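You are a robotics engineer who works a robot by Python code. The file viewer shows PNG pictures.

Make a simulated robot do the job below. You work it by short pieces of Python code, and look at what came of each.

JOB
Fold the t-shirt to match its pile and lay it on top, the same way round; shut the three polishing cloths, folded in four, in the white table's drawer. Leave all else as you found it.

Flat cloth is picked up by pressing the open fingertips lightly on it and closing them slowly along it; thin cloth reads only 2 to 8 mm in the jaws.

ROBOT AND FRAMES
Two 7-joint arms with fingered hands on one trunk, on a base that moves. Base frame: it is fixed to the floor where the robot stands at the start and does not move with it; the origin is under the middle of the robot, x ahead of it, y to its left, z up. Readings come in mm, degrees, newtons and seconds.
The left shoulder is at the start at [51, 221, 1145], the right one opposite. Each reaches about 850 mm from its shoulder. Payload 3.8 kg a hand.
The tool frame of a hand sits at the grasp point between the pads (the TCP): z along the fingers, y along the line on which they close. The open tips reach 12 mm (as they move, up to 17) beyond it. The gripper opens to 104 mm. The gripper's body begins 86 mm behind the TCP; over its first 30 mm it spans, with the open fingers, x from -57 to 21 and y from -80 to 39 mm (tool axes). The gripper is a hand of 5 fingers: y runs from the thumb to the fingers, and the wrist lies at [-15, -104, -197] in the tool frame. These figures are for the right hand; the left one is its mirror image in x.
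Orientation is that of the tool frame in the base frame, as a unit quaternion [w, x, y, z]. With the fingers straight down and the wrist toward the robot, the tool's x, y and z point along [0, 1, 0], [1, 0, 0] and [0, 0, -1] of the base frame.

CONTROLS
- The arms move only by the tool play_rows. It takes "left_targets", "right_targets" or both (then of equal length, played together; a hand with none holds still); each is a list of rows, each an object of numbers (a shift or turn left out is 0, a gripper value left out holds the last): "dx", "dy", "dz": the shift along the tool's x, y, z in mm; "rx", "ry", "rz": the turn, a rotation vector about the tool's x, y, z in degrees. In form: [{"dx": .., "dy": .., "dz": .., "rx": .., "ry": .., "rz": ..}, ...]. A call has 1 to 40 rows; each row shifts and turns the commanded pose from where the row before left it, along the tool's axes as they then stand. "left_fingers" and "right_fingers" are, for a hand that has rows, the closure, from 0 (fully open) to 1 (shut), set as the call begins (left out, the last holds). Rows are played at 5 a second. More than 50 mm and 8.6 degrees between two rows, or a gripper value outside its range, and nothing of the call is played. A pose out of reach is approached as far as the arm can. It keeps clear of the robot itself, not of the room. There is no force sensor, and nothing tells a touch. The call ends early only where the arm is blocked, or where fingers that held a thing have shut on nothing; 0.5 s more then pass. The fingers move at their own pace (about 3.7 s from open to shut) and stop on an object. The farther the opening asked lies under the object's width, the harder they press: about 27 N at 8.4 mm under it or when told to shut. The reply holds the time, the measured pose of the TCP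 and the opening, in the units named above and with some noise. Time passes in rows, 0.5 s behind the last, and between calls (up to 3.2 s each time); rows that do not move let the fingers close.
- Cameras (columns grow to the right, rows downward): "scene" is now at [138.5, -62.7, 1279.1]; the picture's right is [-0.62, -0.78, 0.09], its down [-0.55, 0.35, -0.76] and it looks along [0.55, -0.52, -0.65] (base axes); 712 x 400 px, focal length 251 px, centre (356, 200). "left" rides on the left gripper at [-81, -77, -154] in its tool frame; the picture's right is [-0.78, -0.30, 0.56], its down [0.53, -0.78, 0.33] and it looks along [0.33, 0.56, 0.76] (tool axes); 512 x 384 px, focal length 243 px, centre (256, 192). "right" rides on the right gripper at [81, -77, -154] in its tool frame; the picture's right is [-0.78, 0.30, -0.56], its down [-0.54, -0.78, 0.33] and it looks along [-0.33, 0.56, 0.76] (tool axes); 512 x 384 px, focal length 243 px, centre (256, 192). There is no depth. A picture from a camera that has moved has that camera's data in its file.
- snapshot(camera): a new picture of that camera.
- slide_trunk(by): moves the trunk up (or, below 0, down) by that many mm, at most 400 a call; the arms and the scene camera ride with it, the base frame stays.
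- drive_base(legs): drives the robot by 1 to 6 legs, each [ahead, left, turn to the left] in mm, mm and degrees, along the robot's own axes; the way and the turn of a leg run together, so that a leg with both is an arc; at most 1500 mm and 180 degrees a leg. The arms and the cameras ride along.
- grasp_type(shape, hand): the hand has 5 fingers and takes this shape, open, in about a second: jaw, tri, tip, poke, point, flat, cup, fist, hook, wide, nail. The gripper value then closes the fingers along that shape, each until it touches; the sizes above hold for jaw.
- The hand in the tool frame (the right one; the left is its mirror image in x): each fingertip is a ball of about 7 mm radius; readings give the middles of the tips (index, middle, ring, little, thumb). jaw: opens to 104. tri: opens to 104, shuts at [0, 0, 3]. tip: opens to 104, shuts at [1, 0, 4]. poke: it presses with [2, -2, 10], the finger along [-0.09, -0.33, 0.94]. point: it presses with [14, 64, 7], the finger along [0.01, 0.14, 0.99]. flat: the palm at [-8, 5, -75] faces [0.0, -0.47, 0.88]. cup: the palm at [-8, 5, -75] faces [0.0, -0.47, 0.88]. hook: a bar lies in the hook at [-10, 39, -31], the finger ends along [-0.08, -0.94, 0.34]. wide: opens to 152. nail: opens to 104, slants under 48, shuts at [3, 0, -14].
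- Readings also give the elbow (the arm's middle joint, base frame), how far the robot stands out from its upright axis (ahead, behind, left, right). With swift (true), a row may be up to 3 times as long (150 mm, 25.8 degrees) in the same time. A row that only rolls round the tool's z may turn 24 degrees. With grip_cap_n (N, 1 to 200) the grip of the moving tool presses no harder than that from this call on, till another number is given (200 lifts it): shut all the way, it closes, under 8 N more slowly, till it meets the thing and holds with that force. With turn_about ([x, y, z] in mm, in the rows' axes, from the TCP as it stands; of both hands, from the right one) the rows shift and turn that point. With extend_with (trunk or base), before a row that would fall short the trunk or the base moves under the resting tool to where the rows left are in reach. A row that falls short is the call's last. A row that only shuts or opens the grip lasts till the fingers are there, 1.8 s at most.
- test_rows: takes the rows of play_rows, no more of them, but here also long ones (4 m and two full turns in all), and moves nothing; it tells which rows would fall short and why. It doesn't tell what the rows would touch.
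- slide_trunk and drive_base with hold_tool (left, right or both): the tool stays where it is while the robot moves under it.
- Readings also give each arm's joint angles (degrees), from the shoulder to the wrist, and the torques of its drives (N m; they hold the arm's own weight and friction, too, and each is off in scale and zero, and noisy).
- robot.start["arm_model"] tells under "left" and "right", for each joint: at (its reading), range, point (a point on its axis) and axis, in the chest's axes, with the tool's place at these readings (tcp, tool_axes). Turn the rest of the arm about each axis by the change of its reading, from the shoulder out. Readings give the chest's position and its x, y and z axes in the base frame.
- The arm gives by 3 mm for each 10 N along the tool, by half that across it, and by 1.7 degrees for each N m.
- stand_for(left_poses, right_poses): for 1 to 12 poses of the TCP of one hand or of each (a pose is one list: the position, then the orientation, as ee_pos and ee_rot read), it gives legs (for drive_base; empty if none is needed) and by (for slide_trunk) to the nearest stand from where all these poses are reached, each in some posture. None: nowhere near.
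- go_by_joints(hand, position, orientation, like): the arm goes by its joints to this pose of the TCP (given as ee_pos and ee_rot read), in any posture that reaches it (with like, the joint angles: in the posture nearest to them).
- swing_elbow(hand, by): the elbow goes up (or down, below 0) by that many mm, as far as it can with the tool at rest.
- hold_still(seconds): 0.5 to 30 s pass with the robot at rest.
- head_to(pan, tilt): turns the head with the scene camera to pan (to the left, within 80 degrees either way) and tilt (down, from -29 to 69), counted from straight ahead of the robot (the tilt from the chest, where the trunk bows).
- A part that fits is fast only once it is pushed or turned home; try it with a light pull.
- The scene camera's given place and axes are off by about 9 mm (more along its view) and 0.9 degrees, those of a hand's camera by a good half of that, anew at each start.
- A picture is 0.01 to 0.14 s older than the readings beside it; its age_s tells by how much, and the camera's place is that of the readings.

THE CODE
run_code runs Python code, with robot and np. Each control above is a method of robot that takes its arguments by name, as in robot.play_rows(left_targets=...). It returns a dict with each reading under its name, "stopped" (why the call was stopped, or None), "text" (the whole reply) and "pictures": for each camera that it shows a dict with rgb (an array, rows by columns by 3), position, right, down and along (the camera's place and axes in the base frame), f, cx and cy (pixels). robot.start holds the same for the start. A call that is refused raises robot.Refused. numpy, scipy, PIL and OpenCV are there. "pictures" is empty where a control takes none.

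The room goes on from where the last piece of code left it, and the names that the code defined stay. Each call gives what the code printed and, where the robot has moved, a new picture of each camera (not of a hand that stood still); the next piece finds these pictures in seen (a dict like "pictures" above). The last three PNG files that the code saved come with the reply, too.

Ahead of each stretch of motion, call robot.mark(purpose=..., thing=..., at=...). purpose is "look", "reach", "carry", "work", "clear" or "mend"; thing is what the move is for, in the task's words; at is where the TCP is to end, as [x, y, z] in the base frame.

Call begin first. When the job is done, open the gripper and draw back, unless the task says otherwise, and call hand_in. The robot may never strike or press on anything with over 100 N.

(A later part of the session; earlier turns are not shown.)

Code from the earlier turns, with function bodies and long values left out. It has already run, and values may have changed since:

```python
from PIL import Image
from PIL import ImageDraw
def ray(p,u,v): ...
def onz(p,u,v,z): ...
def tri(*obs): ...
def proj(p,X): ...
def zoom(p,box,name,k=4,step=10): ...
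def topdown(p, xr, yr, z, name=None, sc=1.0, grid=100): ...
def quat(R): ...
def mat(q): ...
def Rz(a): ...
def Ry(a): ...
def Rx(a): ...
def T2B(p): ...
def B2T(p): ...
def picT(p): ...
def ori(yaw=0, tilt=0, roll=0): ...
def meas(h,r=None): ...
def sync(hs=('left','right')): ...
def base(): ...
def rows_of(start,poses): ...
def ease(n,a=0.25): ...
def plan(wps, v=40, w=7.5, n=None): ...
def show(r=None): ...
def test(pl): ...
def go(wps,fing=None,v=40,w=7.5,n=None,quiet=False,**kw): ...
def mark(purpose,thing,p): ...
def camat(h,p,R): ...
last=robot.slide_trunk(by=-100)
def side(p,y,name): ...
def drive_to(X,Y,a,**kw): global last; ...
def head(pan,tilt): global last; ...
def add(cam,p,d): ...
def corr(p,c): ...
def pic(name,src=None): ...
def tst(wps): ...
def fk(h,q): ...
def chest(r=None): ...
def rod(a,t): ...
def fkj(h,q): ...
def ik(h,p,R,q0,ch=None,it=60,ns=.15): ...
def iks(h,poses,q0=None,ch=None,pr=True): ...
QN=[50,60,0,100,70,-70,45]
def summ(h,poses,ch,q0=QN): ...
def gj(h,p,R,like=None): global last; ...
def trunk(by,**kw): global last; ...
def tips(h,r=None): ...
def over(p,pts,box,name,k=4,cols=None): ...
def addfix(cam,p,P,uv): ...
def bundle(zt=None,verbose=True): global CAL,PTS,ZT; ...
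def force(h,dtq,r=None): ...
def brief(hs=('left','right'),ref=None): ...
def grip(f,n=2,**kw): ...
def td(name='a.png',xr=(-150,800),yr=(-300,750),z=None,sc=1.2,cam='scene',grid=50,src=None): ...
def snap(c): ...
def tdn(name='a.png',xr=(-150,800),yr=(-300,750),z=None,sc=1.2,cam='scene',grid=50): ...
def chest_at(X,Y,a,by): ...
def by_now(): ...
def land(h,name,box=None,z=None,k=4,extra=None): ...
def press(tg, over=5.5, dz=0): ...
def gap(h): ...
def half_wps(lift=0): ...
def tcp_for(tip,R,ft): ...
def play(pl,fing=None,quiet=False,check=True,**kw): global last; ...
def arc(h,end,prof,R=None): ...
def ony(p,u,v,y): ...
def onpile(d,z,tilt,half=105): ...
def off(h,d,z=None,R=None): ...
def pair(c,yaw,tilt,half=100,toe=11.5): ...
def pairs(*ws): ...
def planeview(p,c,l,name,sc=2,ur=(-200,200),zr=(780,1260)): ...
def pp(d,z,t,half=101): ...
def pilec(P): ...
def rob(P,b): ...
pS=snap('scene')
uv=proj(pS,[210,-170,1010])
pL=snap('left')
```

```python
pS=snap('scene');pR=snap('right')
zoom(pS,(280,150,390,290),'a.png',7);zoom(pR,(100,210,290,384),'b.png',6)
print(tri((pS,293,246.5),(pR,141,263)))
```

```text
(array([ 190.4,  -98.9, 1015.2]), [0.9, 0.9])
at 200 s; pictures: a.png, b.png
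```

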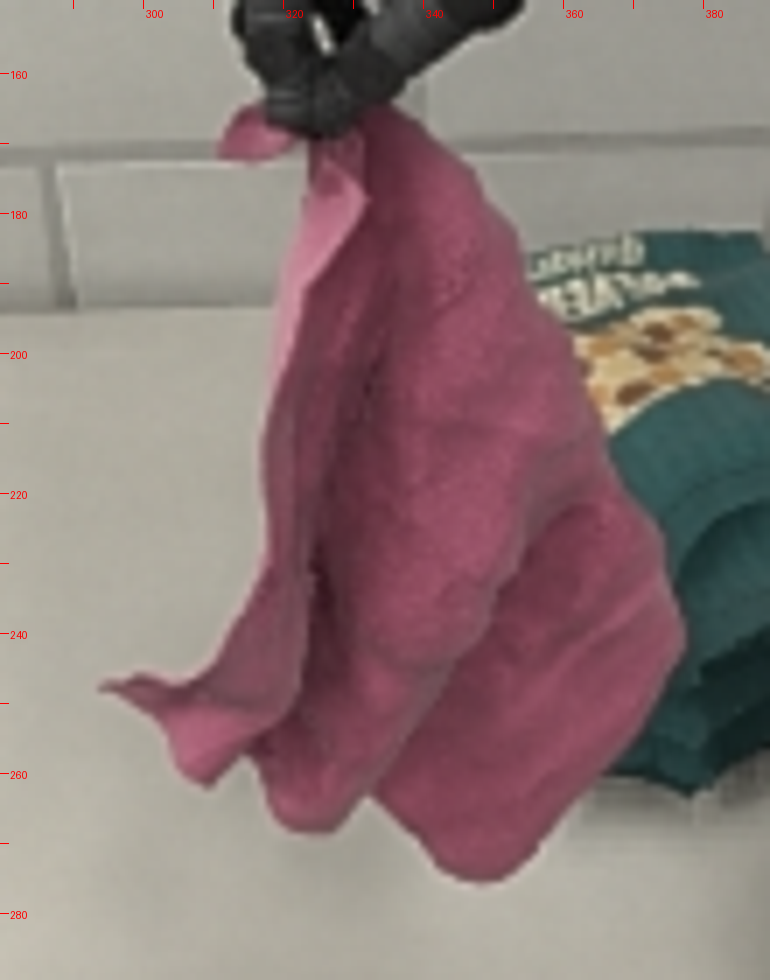

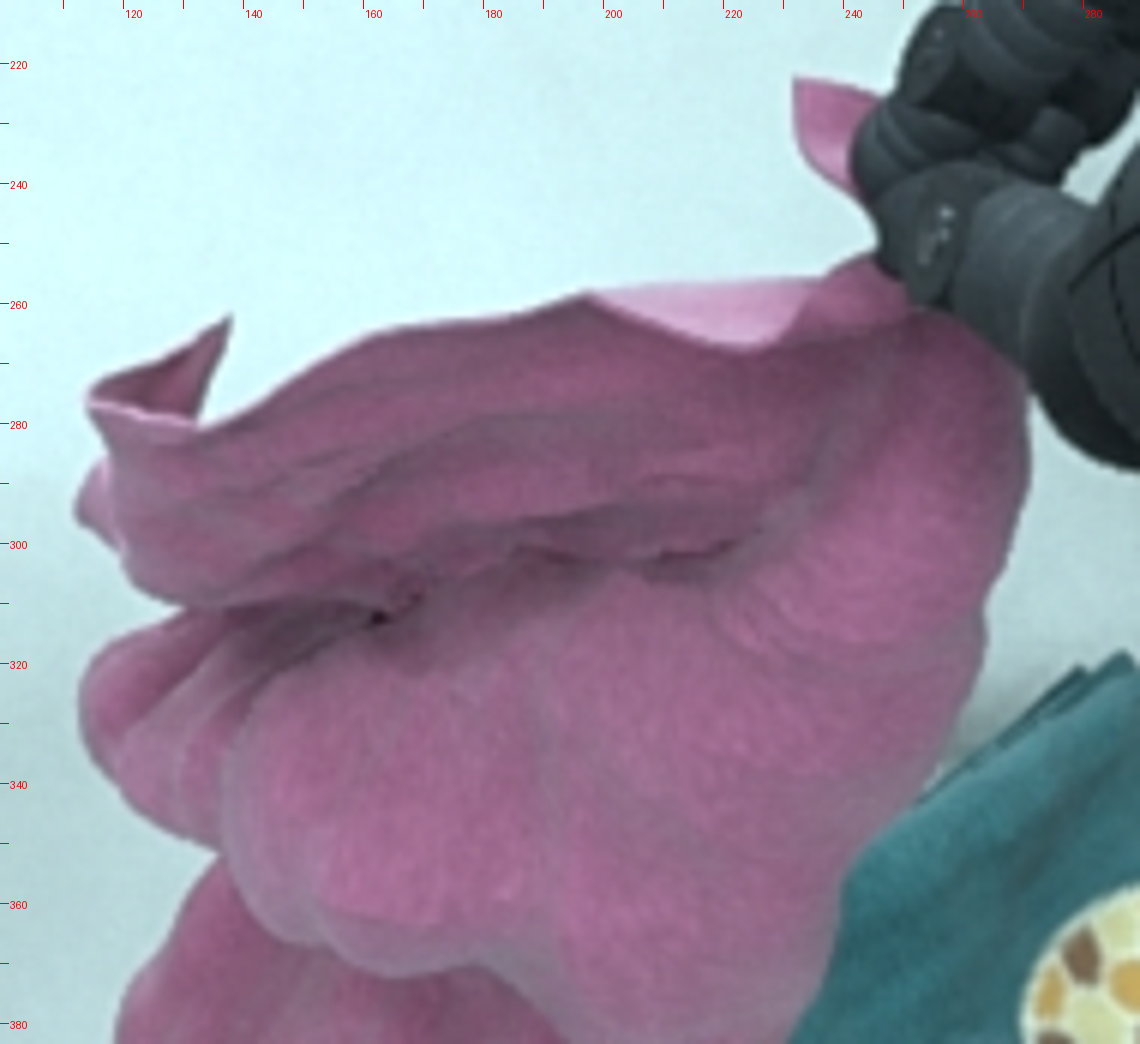

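```python
Tp,e=tri((pS,293.5,247.5),(pR,138,262));print(Tp,e)
for uv in((132,281),(114,276),(112,294),(125,308),(160,265)):
    o,d=ray(pR,*uv);print(uv,[(int((o+d*t)[2]),proj(pS,o+d*t).round().tolist()) for t in(300,320,340,360,380)],o+d*340)
for tl in (55,70,85):
  for yw in(-90,-70):
    print(tl,yw,summ('left',[(Tp+[0,70,0],ori(yw,tl)),(Tp+[0,-20,0],ori(yw,tl))],chest(),QN))
```

```text
[ 185.3 -100.2 1017.8] [1.8, 1.8]
(132, 281) [(1042, [308.0, 241.0]), (1025, [305.0, 246.0]), (1008, [302.0, 251.0]), (991, [300.0, 255.0]), (974, [297.0, 259.0])] [ 183.2 -118.1 1008.5]
(114, 276) [(1040, [304.0, 249.0]), (1022, [301.0, 254.0]), (1005, [298.0, 259.0]), (988, [295.0, 264.0]), (970, [292.0, 268.0])] [ 164.2 -111.1 1005.6]
(112, 294) [(1033, [313.0, 251.0]), (1015, [310.0, 256.0]), (997, [307.0, 261.0]), (980, [305.0, 265.0]), (962, [302.0, 270.0])] [ 165.8 -128.7  998. ]
(125, 308) [(1032, [321.0, 246.0]), (1014, [318.0, 251.0]), (996, [316.0, 255.0]), (978, [314.0, 260.0]), (960, [312.0, 264.0])] [ 180.7 -144.4  996.5]
(160, 265) [(1058, [303.0, 227.0]), (1042, [299.0, 232.0]), (1026, [296.0, 236.0]), (1010, [294.0, 239.0]), (994, [291.0, 243.0])] [ 209.6 -105.3 1026.3]
55 -90 e0 m24 j4=66 j6=-91 | e0 m33 j4=73 j6=-82
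55 -70 e0 m43 j4=90 j6=-72 | e0 m43 j4=96 j6=-62
70 -90 e0 m18 j4=58 j6=-97 | e0 m28 j4=65 j6=-87
70 -70 e0 m38 j4=83 j6=-77 | e0 m34 j4=88 j6=-66
85 -90 e0 m11 j4=46 j6=-104 | e0 m21 j4=54 j6=-94
85 -70 e0 m31 j4=73 j6=-84 | e0 m27 j4=78 j6=-74
at 200 s; pictures: none, as the robot has not moved
```

```python
RL=ori(-75,72);G=np.array([178,-116,1019.])
mark('reach','pink polishing cloth',G)
go({'left':[(G-RL[:,2]*65,RL)]},fing={'left':.55},v=30,quiet=True);brief(['left'])
pS=snap('scene');pR=snap('right');pL=snap('left')
over(pL,[Tp,G],(200,130,420,350),'a.png',4,['blue','red']);over(pS,[Tp,G],(250,200,350,290),'b.png',8,['blue','red']);over(pR,[Tp,G],(70,220,190,340),'c.png',6,['blue','red'])
```

```text
l [ 160.3  -56.8 1041.5] err [-1.7 -0.5  2.4] w 46.9 tq [10.36, 5.13, 6.0, 6.35, 1.06, 0.05, -0.03] tipz [4.7, 4.2, -0.1, -11.5, 2.8]
at 204 s; pictures: scene, left, a.png, b.png, c.png
```

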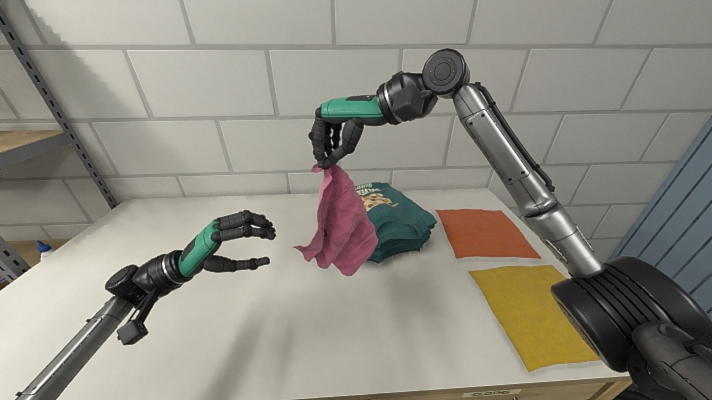

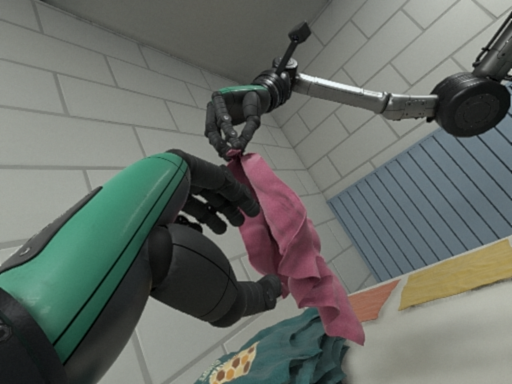

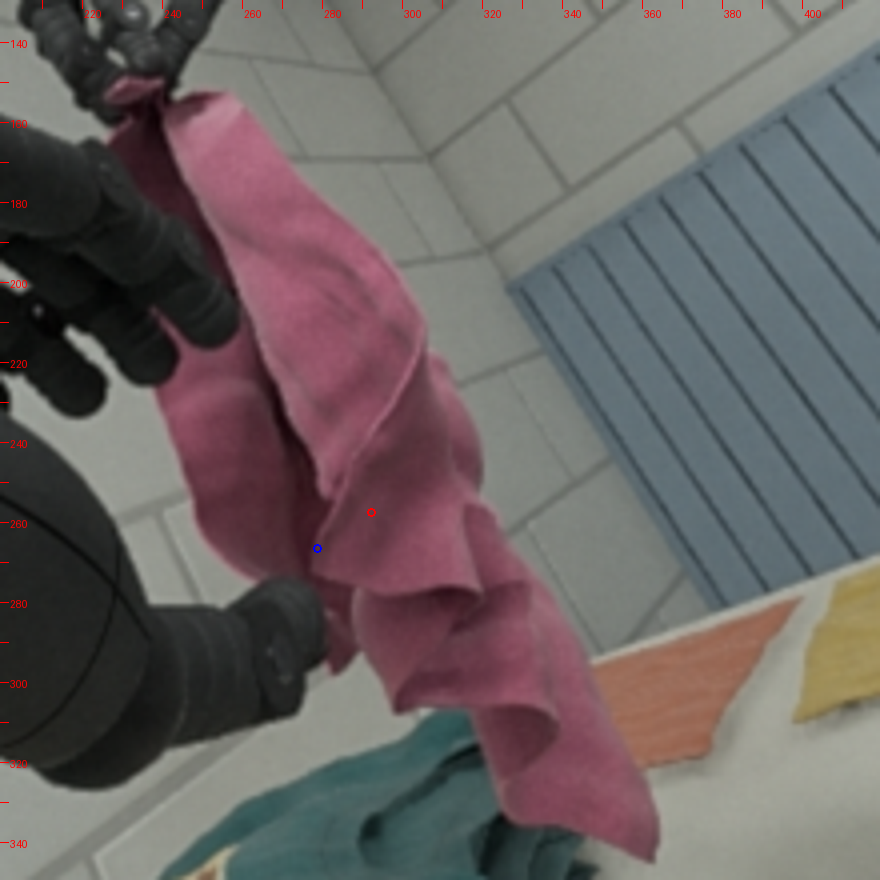

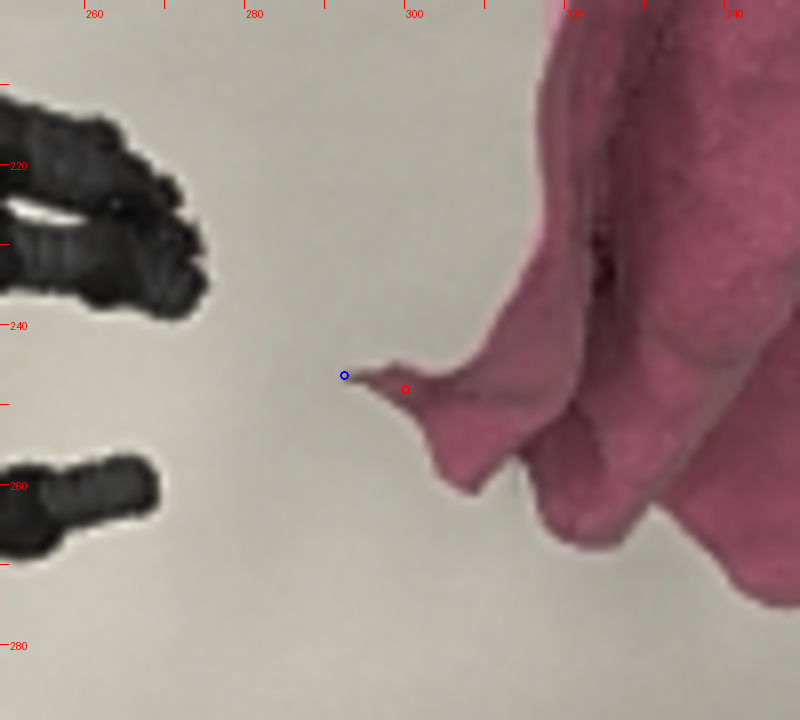

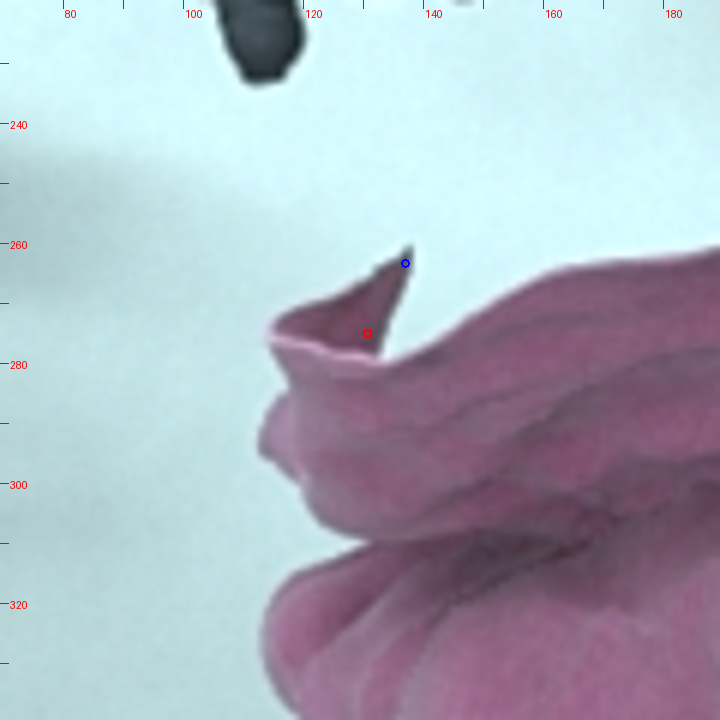

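```python
T_,e1=tri((pS,292.5,247),(pR,138,260.5),(pL,277,271));K_,e2=tri((pS,299,245.3),(pR,114,275),(pL,305.5,212));B_,e3=tri((pS,308.5,261),(pR,112.5,293),(pL,319.5,277.5))
print(T_,e1,K_,e2,B_,e3);n=np.cross(K_-T_,B_-T_);n/=np.linalg.norm(n);print(n*100,RL.T*100)
print(tri((pS,306,246.5),(pR,132,280),(pL,281,252)))
print('bottom',tri((pS,347,275),(pL,363,344)))
```

```text
[ 187.1  -97.4 1015.5] [2.1, 2.1, 0.4] [ 149.2 -127.  1050.6] [5.9, 5.4, 2.5] [ 168.8 -127.7  992.2] [2.6, 2.5, 0.8]
[ 73.  -63.4  25.3] [[ 96.6  25.9   0. ]
 [  8.  -29.8  95.1]
 [ 24.6 -91.9 -30.9]]
(array([ 182.4, -123. , 1024. ]), [5.9, 4.4, 9.4])
bottom (array([ 212.2, -206.6,  895.9]), [1.3, 1.3])
at 204 s; pictures: none, as the robot has not moved
```

```python
def epi(pa,uvs,pb,box,name,k,ts):
    zoom(pb,box,name,k);im=Image.open(name);d=ImageDraw.Draw(im);cols=['yellow','cyan','lime','orange','white','blue']
    for c,uv in zip(cols,uvs):
        o,dd=ray(pa,*uv);q=(proj(pb,o+np.outer(ts,dd))-box[:2]+.5)*k
        d.line([tuple(x) for x in q],fill=c)
        for t,x in zip(ts,q):d.ellipse([x[0]-2,x[1]-2,x[0]+2,x[1]+2],fill=c);d.text((x[0]+3,x[1]),str(t),fill=c)
    im.save(name)
uvs=[(305.5,212),(292,238),(281,252),(319.5,277.5),(298,276),(258,154)];ts=np.arange(200,321,20)
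epi(pL,uvs,pS,(280,160,360,275),'a.png',9,ts);epi(pL,uvs,pR,(90,230,260,340),'b.png',8,ts)
print(pL['position'])
```

```text
[  36.5   85.3 1019.7]
at 204 s; pictures: a.png, b.png
```

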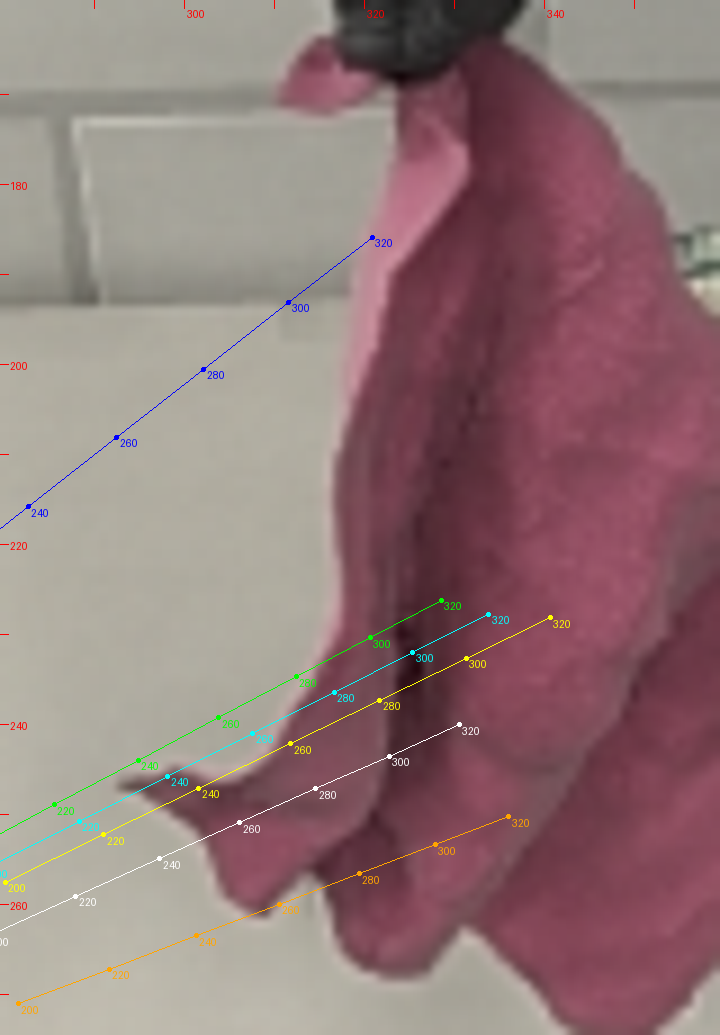

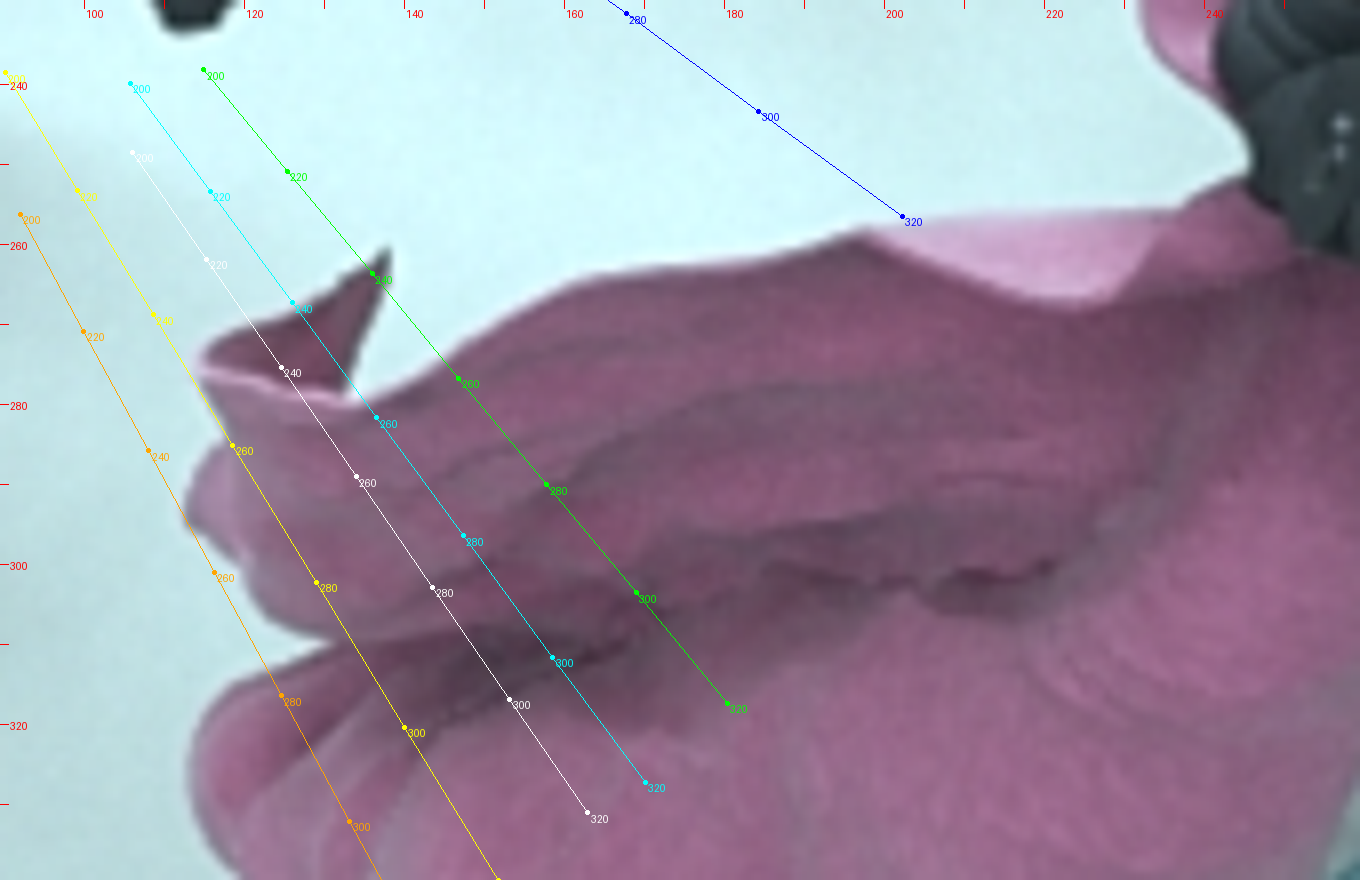

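```python
def frame(z,y):
    z=np.array(z,float);z/=np.linalg.norm(z);y=np.array(y,float);y-=z*(y@z);y/=np.linalg.norm(y);return np.array([np.cross(y,z),y,z]).T
RL=frame([-.33,-.88,-.33],[.92,-.38,.08]);G=np.array([176,-111,1016.])
print(summ('left',[(G-RL[:,2]*50,RL),(G,RL)],chest(),last['left_joint angles']))
go({'left':[(G-RL[:,2]*48,RL),(G,RL)]},fing={'left':.68},v=20,quiet=True);brief(['left'])
pS=snap('scene');pR=snap('right');pL=snap('left')
zoom(pL,(190,150,370,330),'a.png',5);zoom(pS,(250,200,350,290),'b.png',8);zoom(pR,(70,220,190,340),'c.png',6)
```

```text
e0 m47 j4=85 j6=-61 | e0 m54 j4=90 j6=-60
l [ 174.4 -111.7 1018.4] err [-1.6 -0.7  2.4] w 33.7 tq [12.89, 3.17, 9.15, 4.1, 0.67, 0.14, -0.15] tipz [3.9, 4.4, 0.0, -12.1, 2.8]
at 208 s; pictures: scene, left, a.png, b.png, c.png
```

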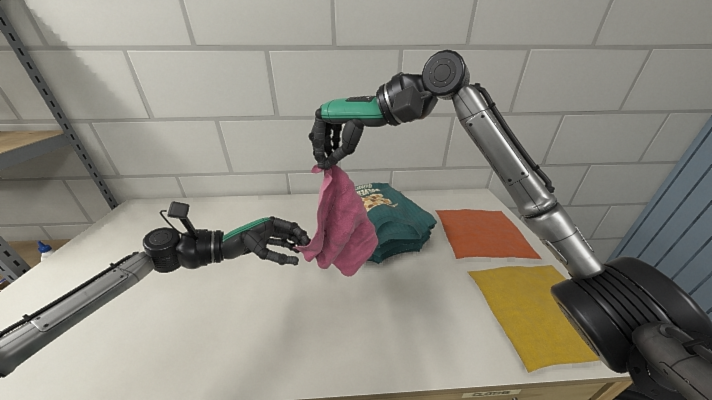

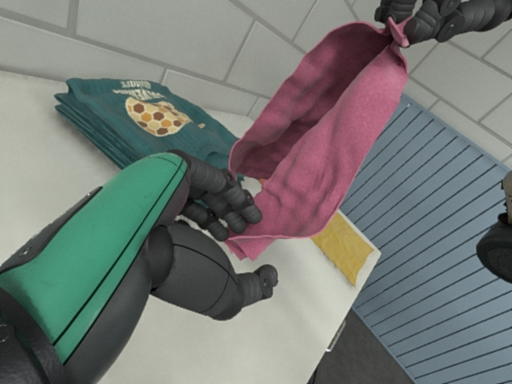

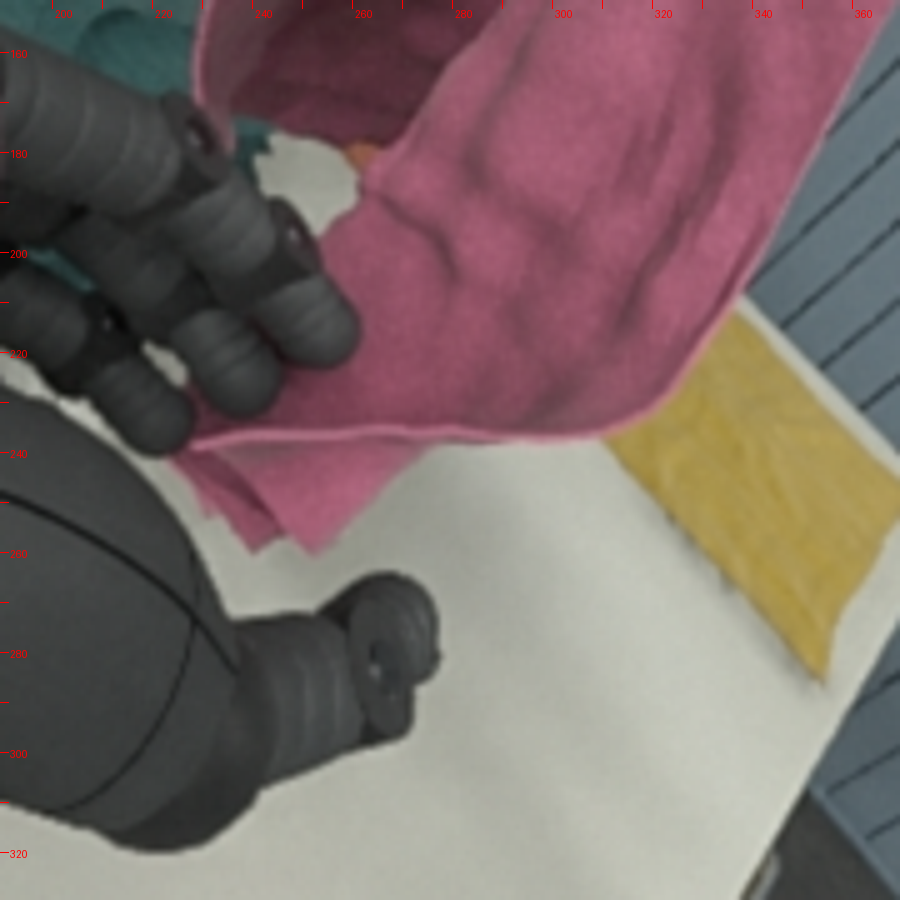

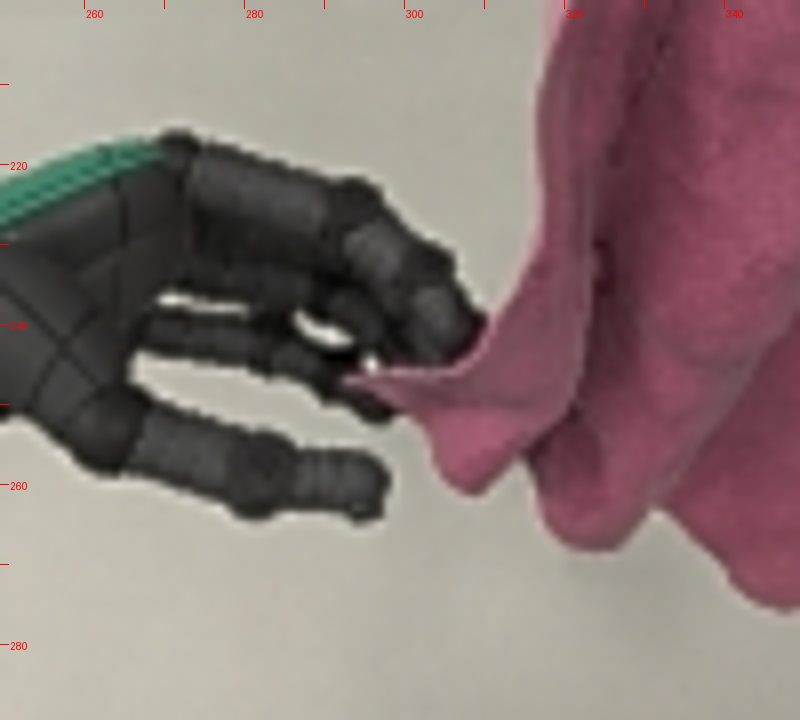

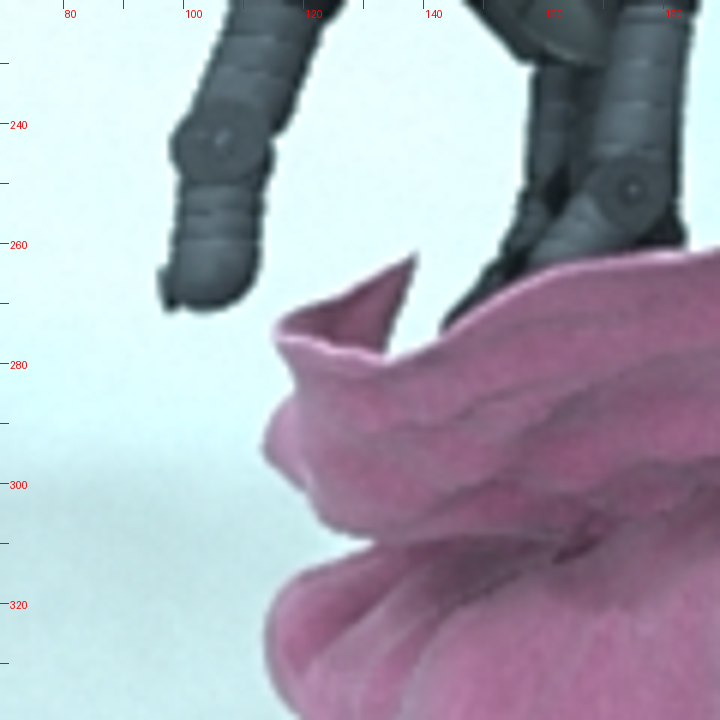

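```python
mark('work','pink polishing cloth',G+RL[:,2]*6)
go({'left':[(G+RL[:,2]*6+[0,0,1],RL)]},n=2,quiet=True)
grip({'left':1});print(gap('left'))
zoom(snap('left'),(190,150,370,330),'a.png',5)
go({'left':[([178,-85,1040],RL)]},v=15,quiet=True);print(gap('left'))
zoom(snap('left'),(190,150,370,330),'b.png',5)
```

```text
([11.2, 13.9], 9.2)
([10.2, 12.2], 8.0)
at 214 s; pictures: scene, left, a.png, b.png
```

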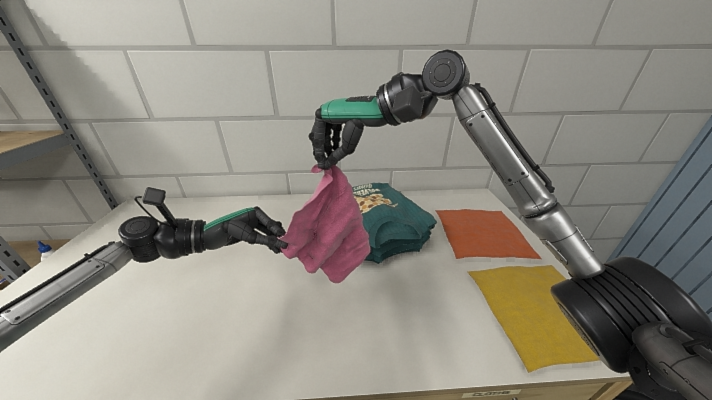

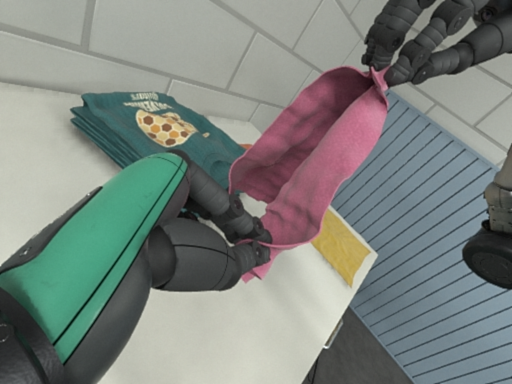

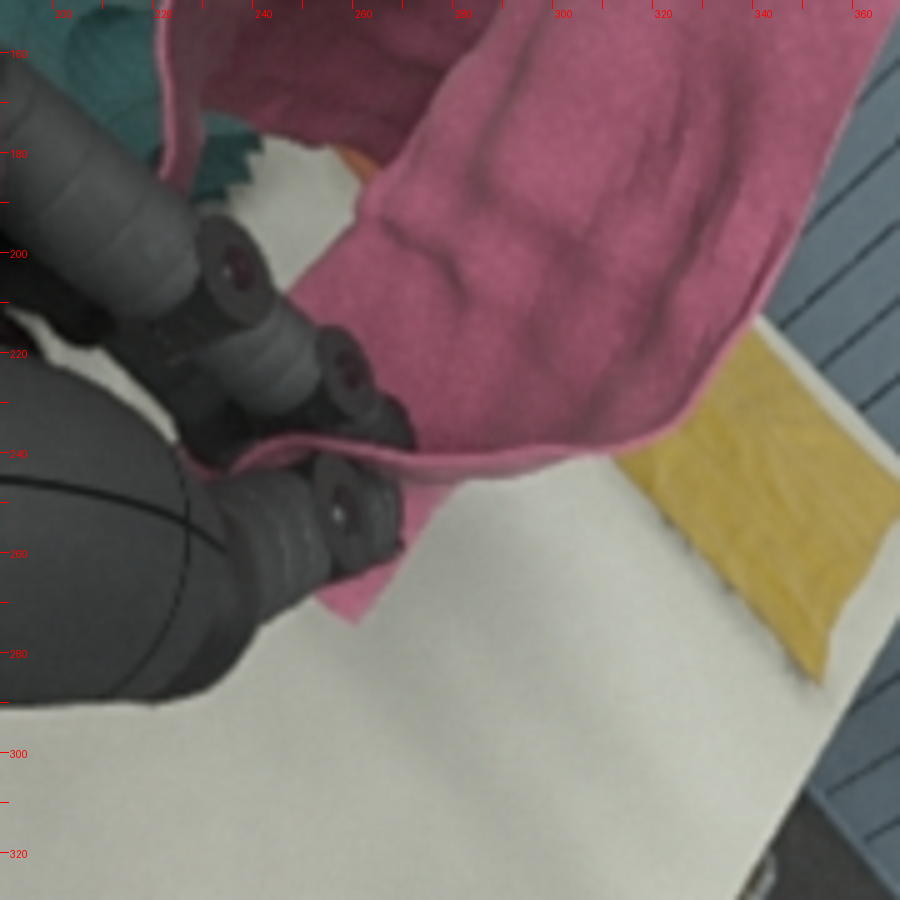

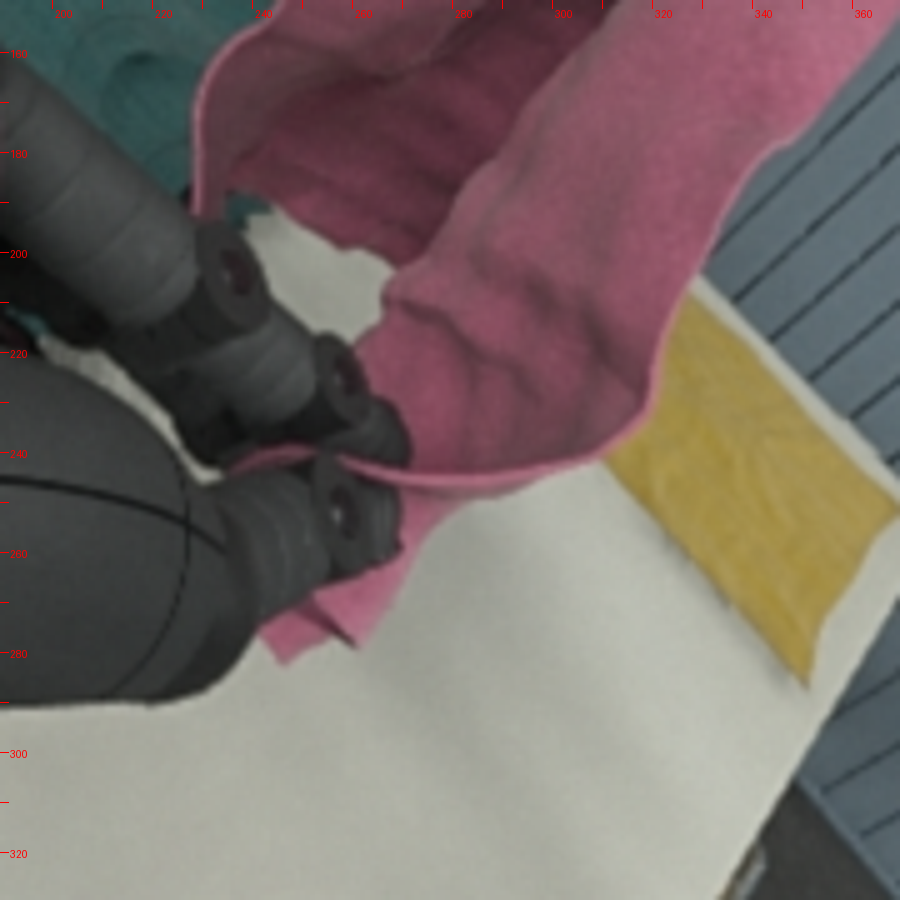

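```python
RL2=frame([.15,-.62,-.77],[1,.1,.05])
mark('work','pink polishing cloth',[235,55,1100])
go({'left':[([205,-10,1075],frame([-.1,-.78,-.6],[.97,-.15,.05])),([235,55,1100],RL2)],'right':[([222,-160,1160],ori(60,25)),([235,-153,1102],ori(55,25))]},v=20,quiet=True);brief();print(gap('left'),gap('right'))
pS=snap('scene');uv=proj(pS,[235,-50,980]);zoom(pS,(int(uv[0])-90,int(uv[1])-80,int(uv[0])+90,int(uv[1])+80),'a.png',6)
```

```text
l [ 232.2   55.  1101.9] err [-2.8  0.   1.9] w 0.0 tq [12.35, 5.05, 10.13, 0.01, -0.52, 0.74, -0.19] tipz [4.3, 3.1, 1.0, -11.7, 3.0] 
r [ 233.5 -152.2 1101.6] err [-1.5  0.8 -0.4] w 0.0 tq [15.83, 1.68, 6.44, 4.31, -0.4, 0.79, -0.11] tipz [3.7, 4.1, -0.7, -11.9, 0.9] 
([11.7, 10.2], 7.2) ([8.9, 13.6], 6.8)
at 218 s; pictures: scene, right, left, a.png
```

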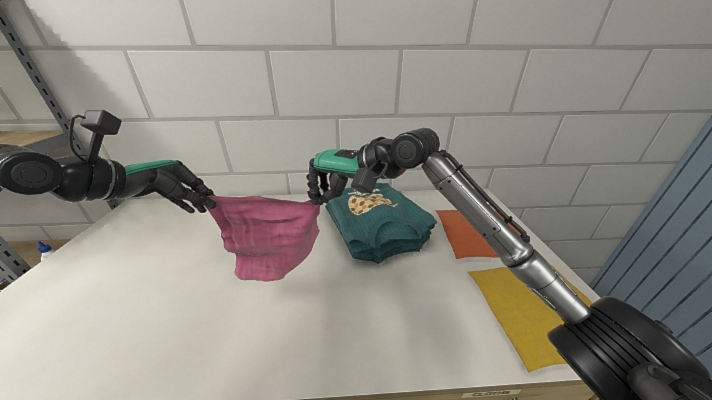

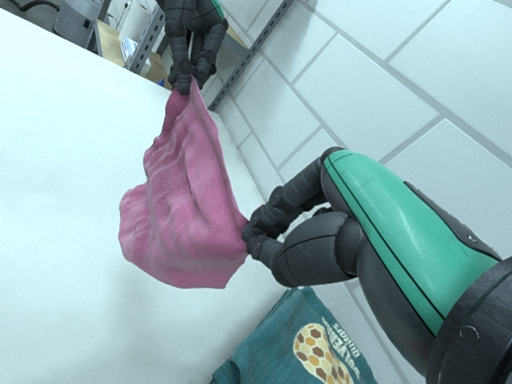

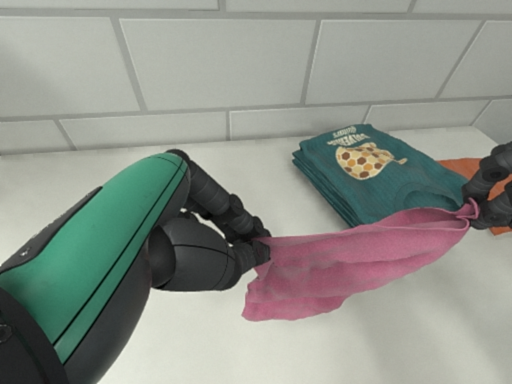

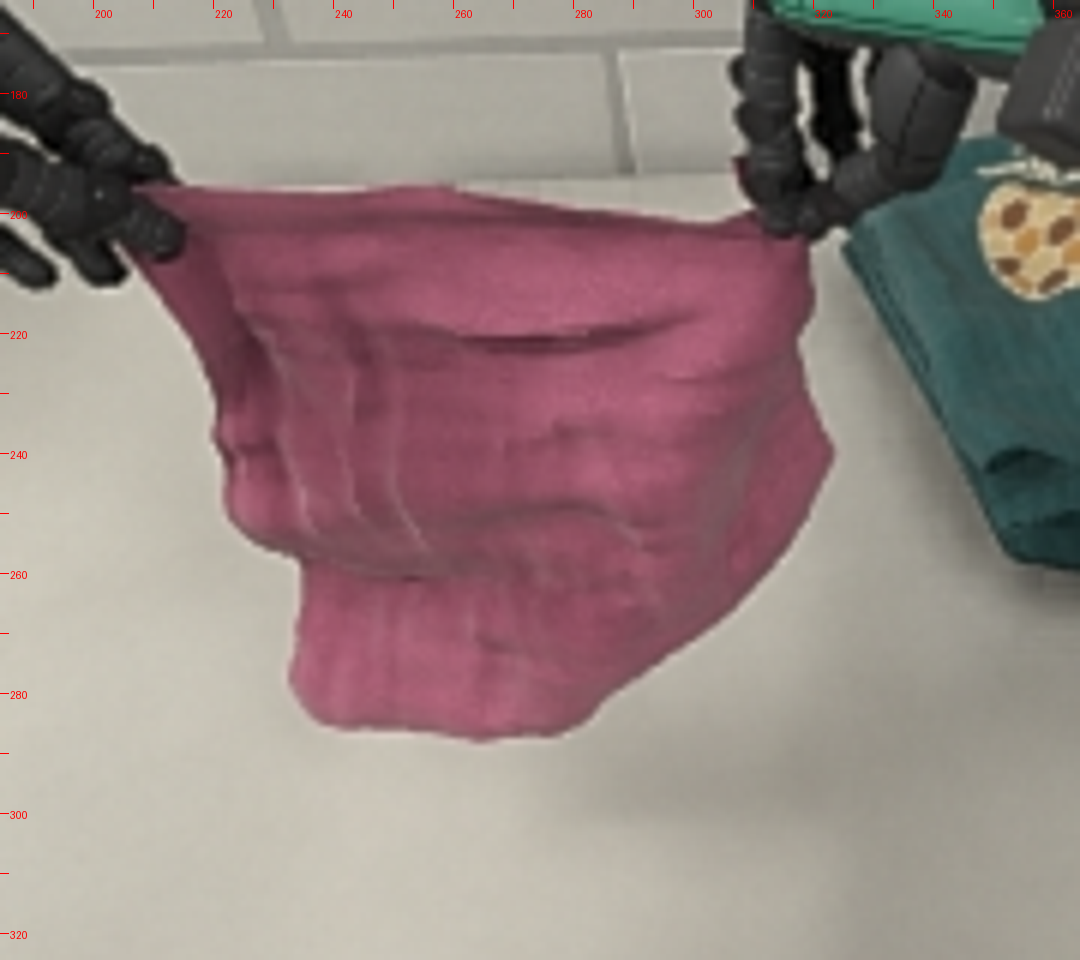

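```python
RL3=frame([.28,-.33,-.9],[.95,0,.3])
mark('carry','pink polishing cloth',[110,-45,825])
pl=plan({'left':[([400,165,1070],RL2),([385,166,1020],RL2),([270,166,890],RL3),([190,166,838],RL3),([110,166,826],RL3)],
 'right':[([400,-45,1070],ori(70,22)),([385,-46,1020],ori(75,20)),([270,-46,890],ori(90,12)),([190,-46,838],ori(98,8)),([112,-46,824],ori(100,6))]},v=26);play(pl,quiet=True);brief();print(gap('left'),gap('right'))
head(8,46)
p=tdn('a.png',xr=(0,450),yr=(-170,300),z=ZT+3,sc=2.2)
```

```text
Traceback (most recent call last):
  File "code79", line 5, in <module>
    'right':[([400,-45,1070],ori(70,22)),([385,-46,1020],ori(75,20)),([270,-46,890],ori(90,12)),([190,-46,838],ori(98,8)),([112,-46,824],ori(100,6))]},v=26);play(pl,quiet=True);brief();print(gap('left'),gap('right'))
                                                                                                                                                             ~~~~^^^^^^^^^^^^^^^
  File "code41", line 11, in play
    raise RuntimeError('NOT PLAYED: '+' '.join(l[:500] for l in t['text'].split('\n') if 'fingertips' not in l))
RuntimeError: NOT PLAYED: right hand would fall short: row 8, 9, 10, 11, 12 (row 8: the arm is stretched; short by 22.0 mm and 2.0 degrees; another posture of the arm reaches the last pose; with extend_with the robot looks for a place from which the rows are in reach)
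at 219 s; pictures: scene
```

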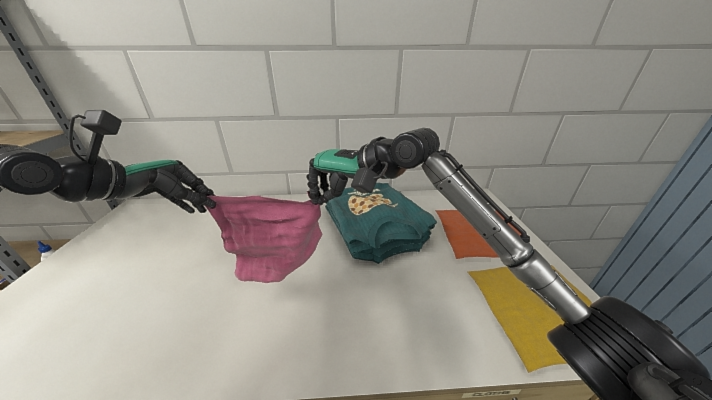

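```python
drive_to(-320,40,0)
pl=plan({'left':[([400,165,1070],RL2),([385,166,1020],RL2),([270,166,890],RL3),([190,166,838],RL3),([110,166,826],RL3)],
 'right':[([400,-45,1070],ori(70,22)),([385,-46,1020],ori(75,20)),([270,-46,890],ori(90,12)),([190,-46,838],ori(98,8)),([112,-46,824],ori(100,6))]},v=26);play(pl,quiet=True);brief();print(gap('left'),gap('right'))
head(0,48)
p=tdn('a.png',xr=(0,450),yr=(-170,300),z=ZT+3,sc=2.2)
```

```text
t 222.9 stopped None base [-317.7   45.2    0. ] chest [-327.4   47.4 1219.5] bow 4.2 [-291.0, 165.0] out [620.0, 370.0, 570.0, 380.0]
left [ 246.3  287.5 1100.8] err [0. 0. 0.] 0.0deg w 0.0 q [64.6, 73.0, -53.0, 105.7, 84.6, -44.4, 49.4] tq [11.29, 4.07, 9.77, -0.17, -0.26, 0.84, -0.24] elb [-184.7  536.6 1179. ]
right [ 248.    79.7 1101.8] err [0. 0. 0.] 0.0deg w 0.0 q [57.2, 21.3, -37.4, 96.4, 61.5, -62.5, -8.5] tq [16.49, 1.79, 6.65, 4.01, -0.37, 0.71, -0.11] elb [ -51.1 -267.  1067.8]
Traceback (most recent call last):
  File "code80", line 4, in <module>
    'right':[([400,-45,1070],ori(70,22)),([385,-46,1020],ori(75,20)),([270,-46,890],ori(90,12)),([190,-46,838],ori(98,8)),([112,-46,824],ori(100,6))]},v=26);play(pl,quiet=True);brief();print(gap('left'),gap('right'))
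                                                                                                                                                             ~~~~^^^^^^^^^^^^^^^
  File "code41", line 11, in play
    raise RuntimeError('NOT PLAYED: '+' '.join(l[:500] for l in t['text'].split('\n') if 'fingertips' not in l))
RuntimeError: NOT PLAYED: right hand would fall short: row 9, 10, 11 (row 9: the arm is stretched; short by 3.0 mm and 0.0 degrees; another posture of the arm reaches the last pose; with extend_with the robot looks for a place from which the rows are in reach)
at 223 s; pictures: scene, right, left
```

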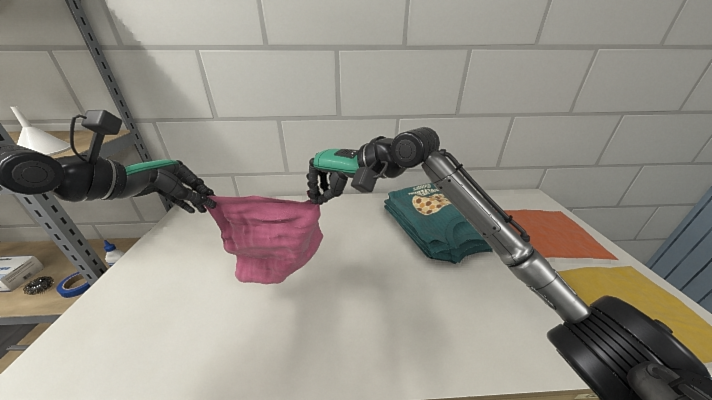

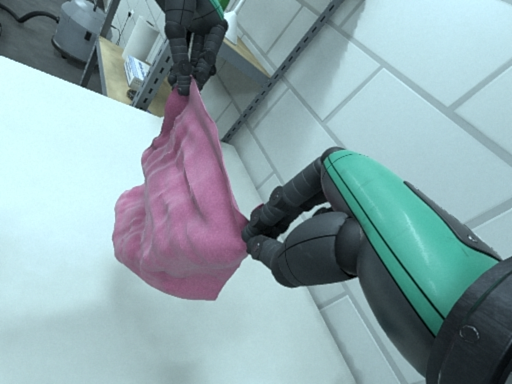

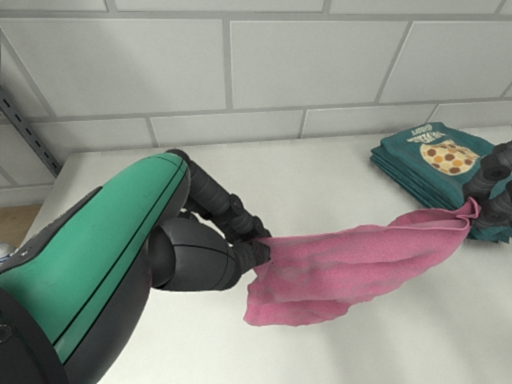

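```python
pl=plan({'left':[([365,165,1075],RL2),([352,166,1020],RL2),([245,166,890],RL3),([175,166,838],RL3),([100,166,826],RL3)],
 'right':[([365,-45,1075],ori(65,22)),([352,-46,1020],ori(72,20)),([245,-46,890],ori(88,12)),([175,-46,838],ori(97,8)),([102,-46,824],ori(100,6))]},v=26);play(pl,quiet=True);brief();print(gap('left'),gap('right'))
head(0,48)
p=tdn('a.png',xr=(0,450),yr=(-170,300),z=ZT+3,sc=2.2)
```

```text
l [100.  161.3 826.8] err [ 0.  -4.7  0.8] w 0.0 tq [8.55, 6.16, 7.07, 4.72, -0.78, -0.39, -0.33] tipz [4.3, 3.1, 1.0, -11.7, 2.9] 
r [103.6 -48.4 823.2] err [ 1.6 -2.4 -0.8] w 0.0 tq [11.93, 3.69, 5.4, 4.74, 0.17, -0.17, 0.01] tipz [3.7, 4.7, -0.7, -11.9, 0.9] 
([11.9, 10.8], 7.7) ([9.4, 12.9], 6.3)
at 234 s; pictures: scene, right, left, a.png
```

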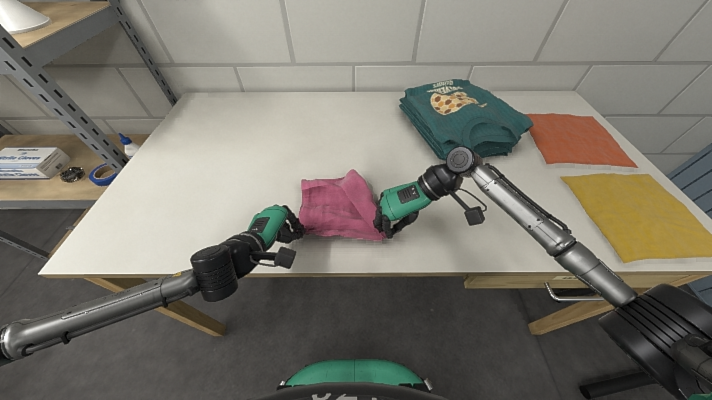

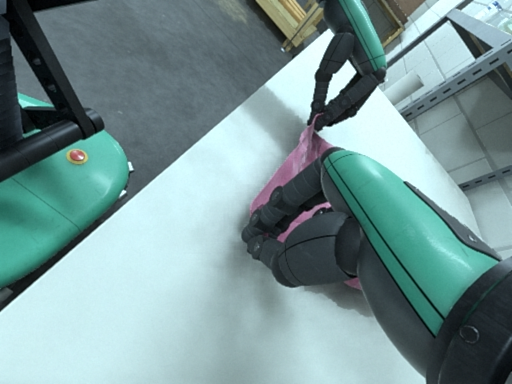

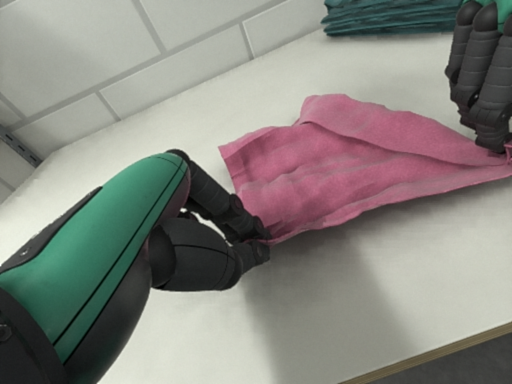

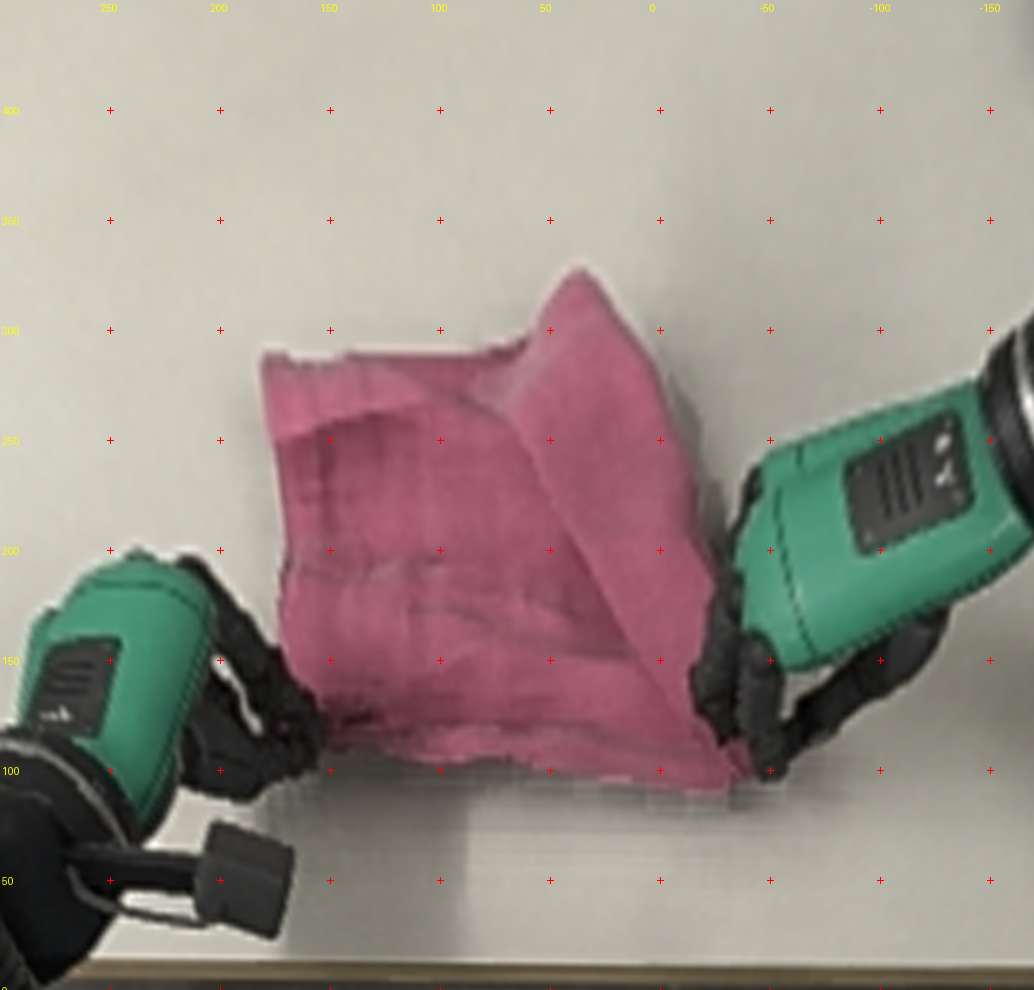

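```python
mark('clear','pink polishing cloth',[180,-60,900])
go({'left':[([96,166,826],RL3)],'right':[([100,-48,820],ori(100,3))]},fing={'left':.7,'right':.7},n=6,quiet=True)
go({'left':[([92,168,865],RL3),([200,190,910],ori(-5))],'right':[([100,-48,865],ori(95)),([220,-60,910],ori(30))]},fing={'left':.6,'right':.6},v=28,quiet=True)
pS=tdn('a.png',xr=(0,450),yr=(-170,300),z=ZT+3,sc=2.0);pL=snap('left');pR=snap('right')
topdown(pL,(50,380),(-130,250),ZT+3,'b.png',2.4,50);topdown(pR,(50,380),(-130,250),ZT+3,'c.png',2.4,50)
```

```text
at 239 s; pictures: scene, right, left, a.png, b.png, c.png
```

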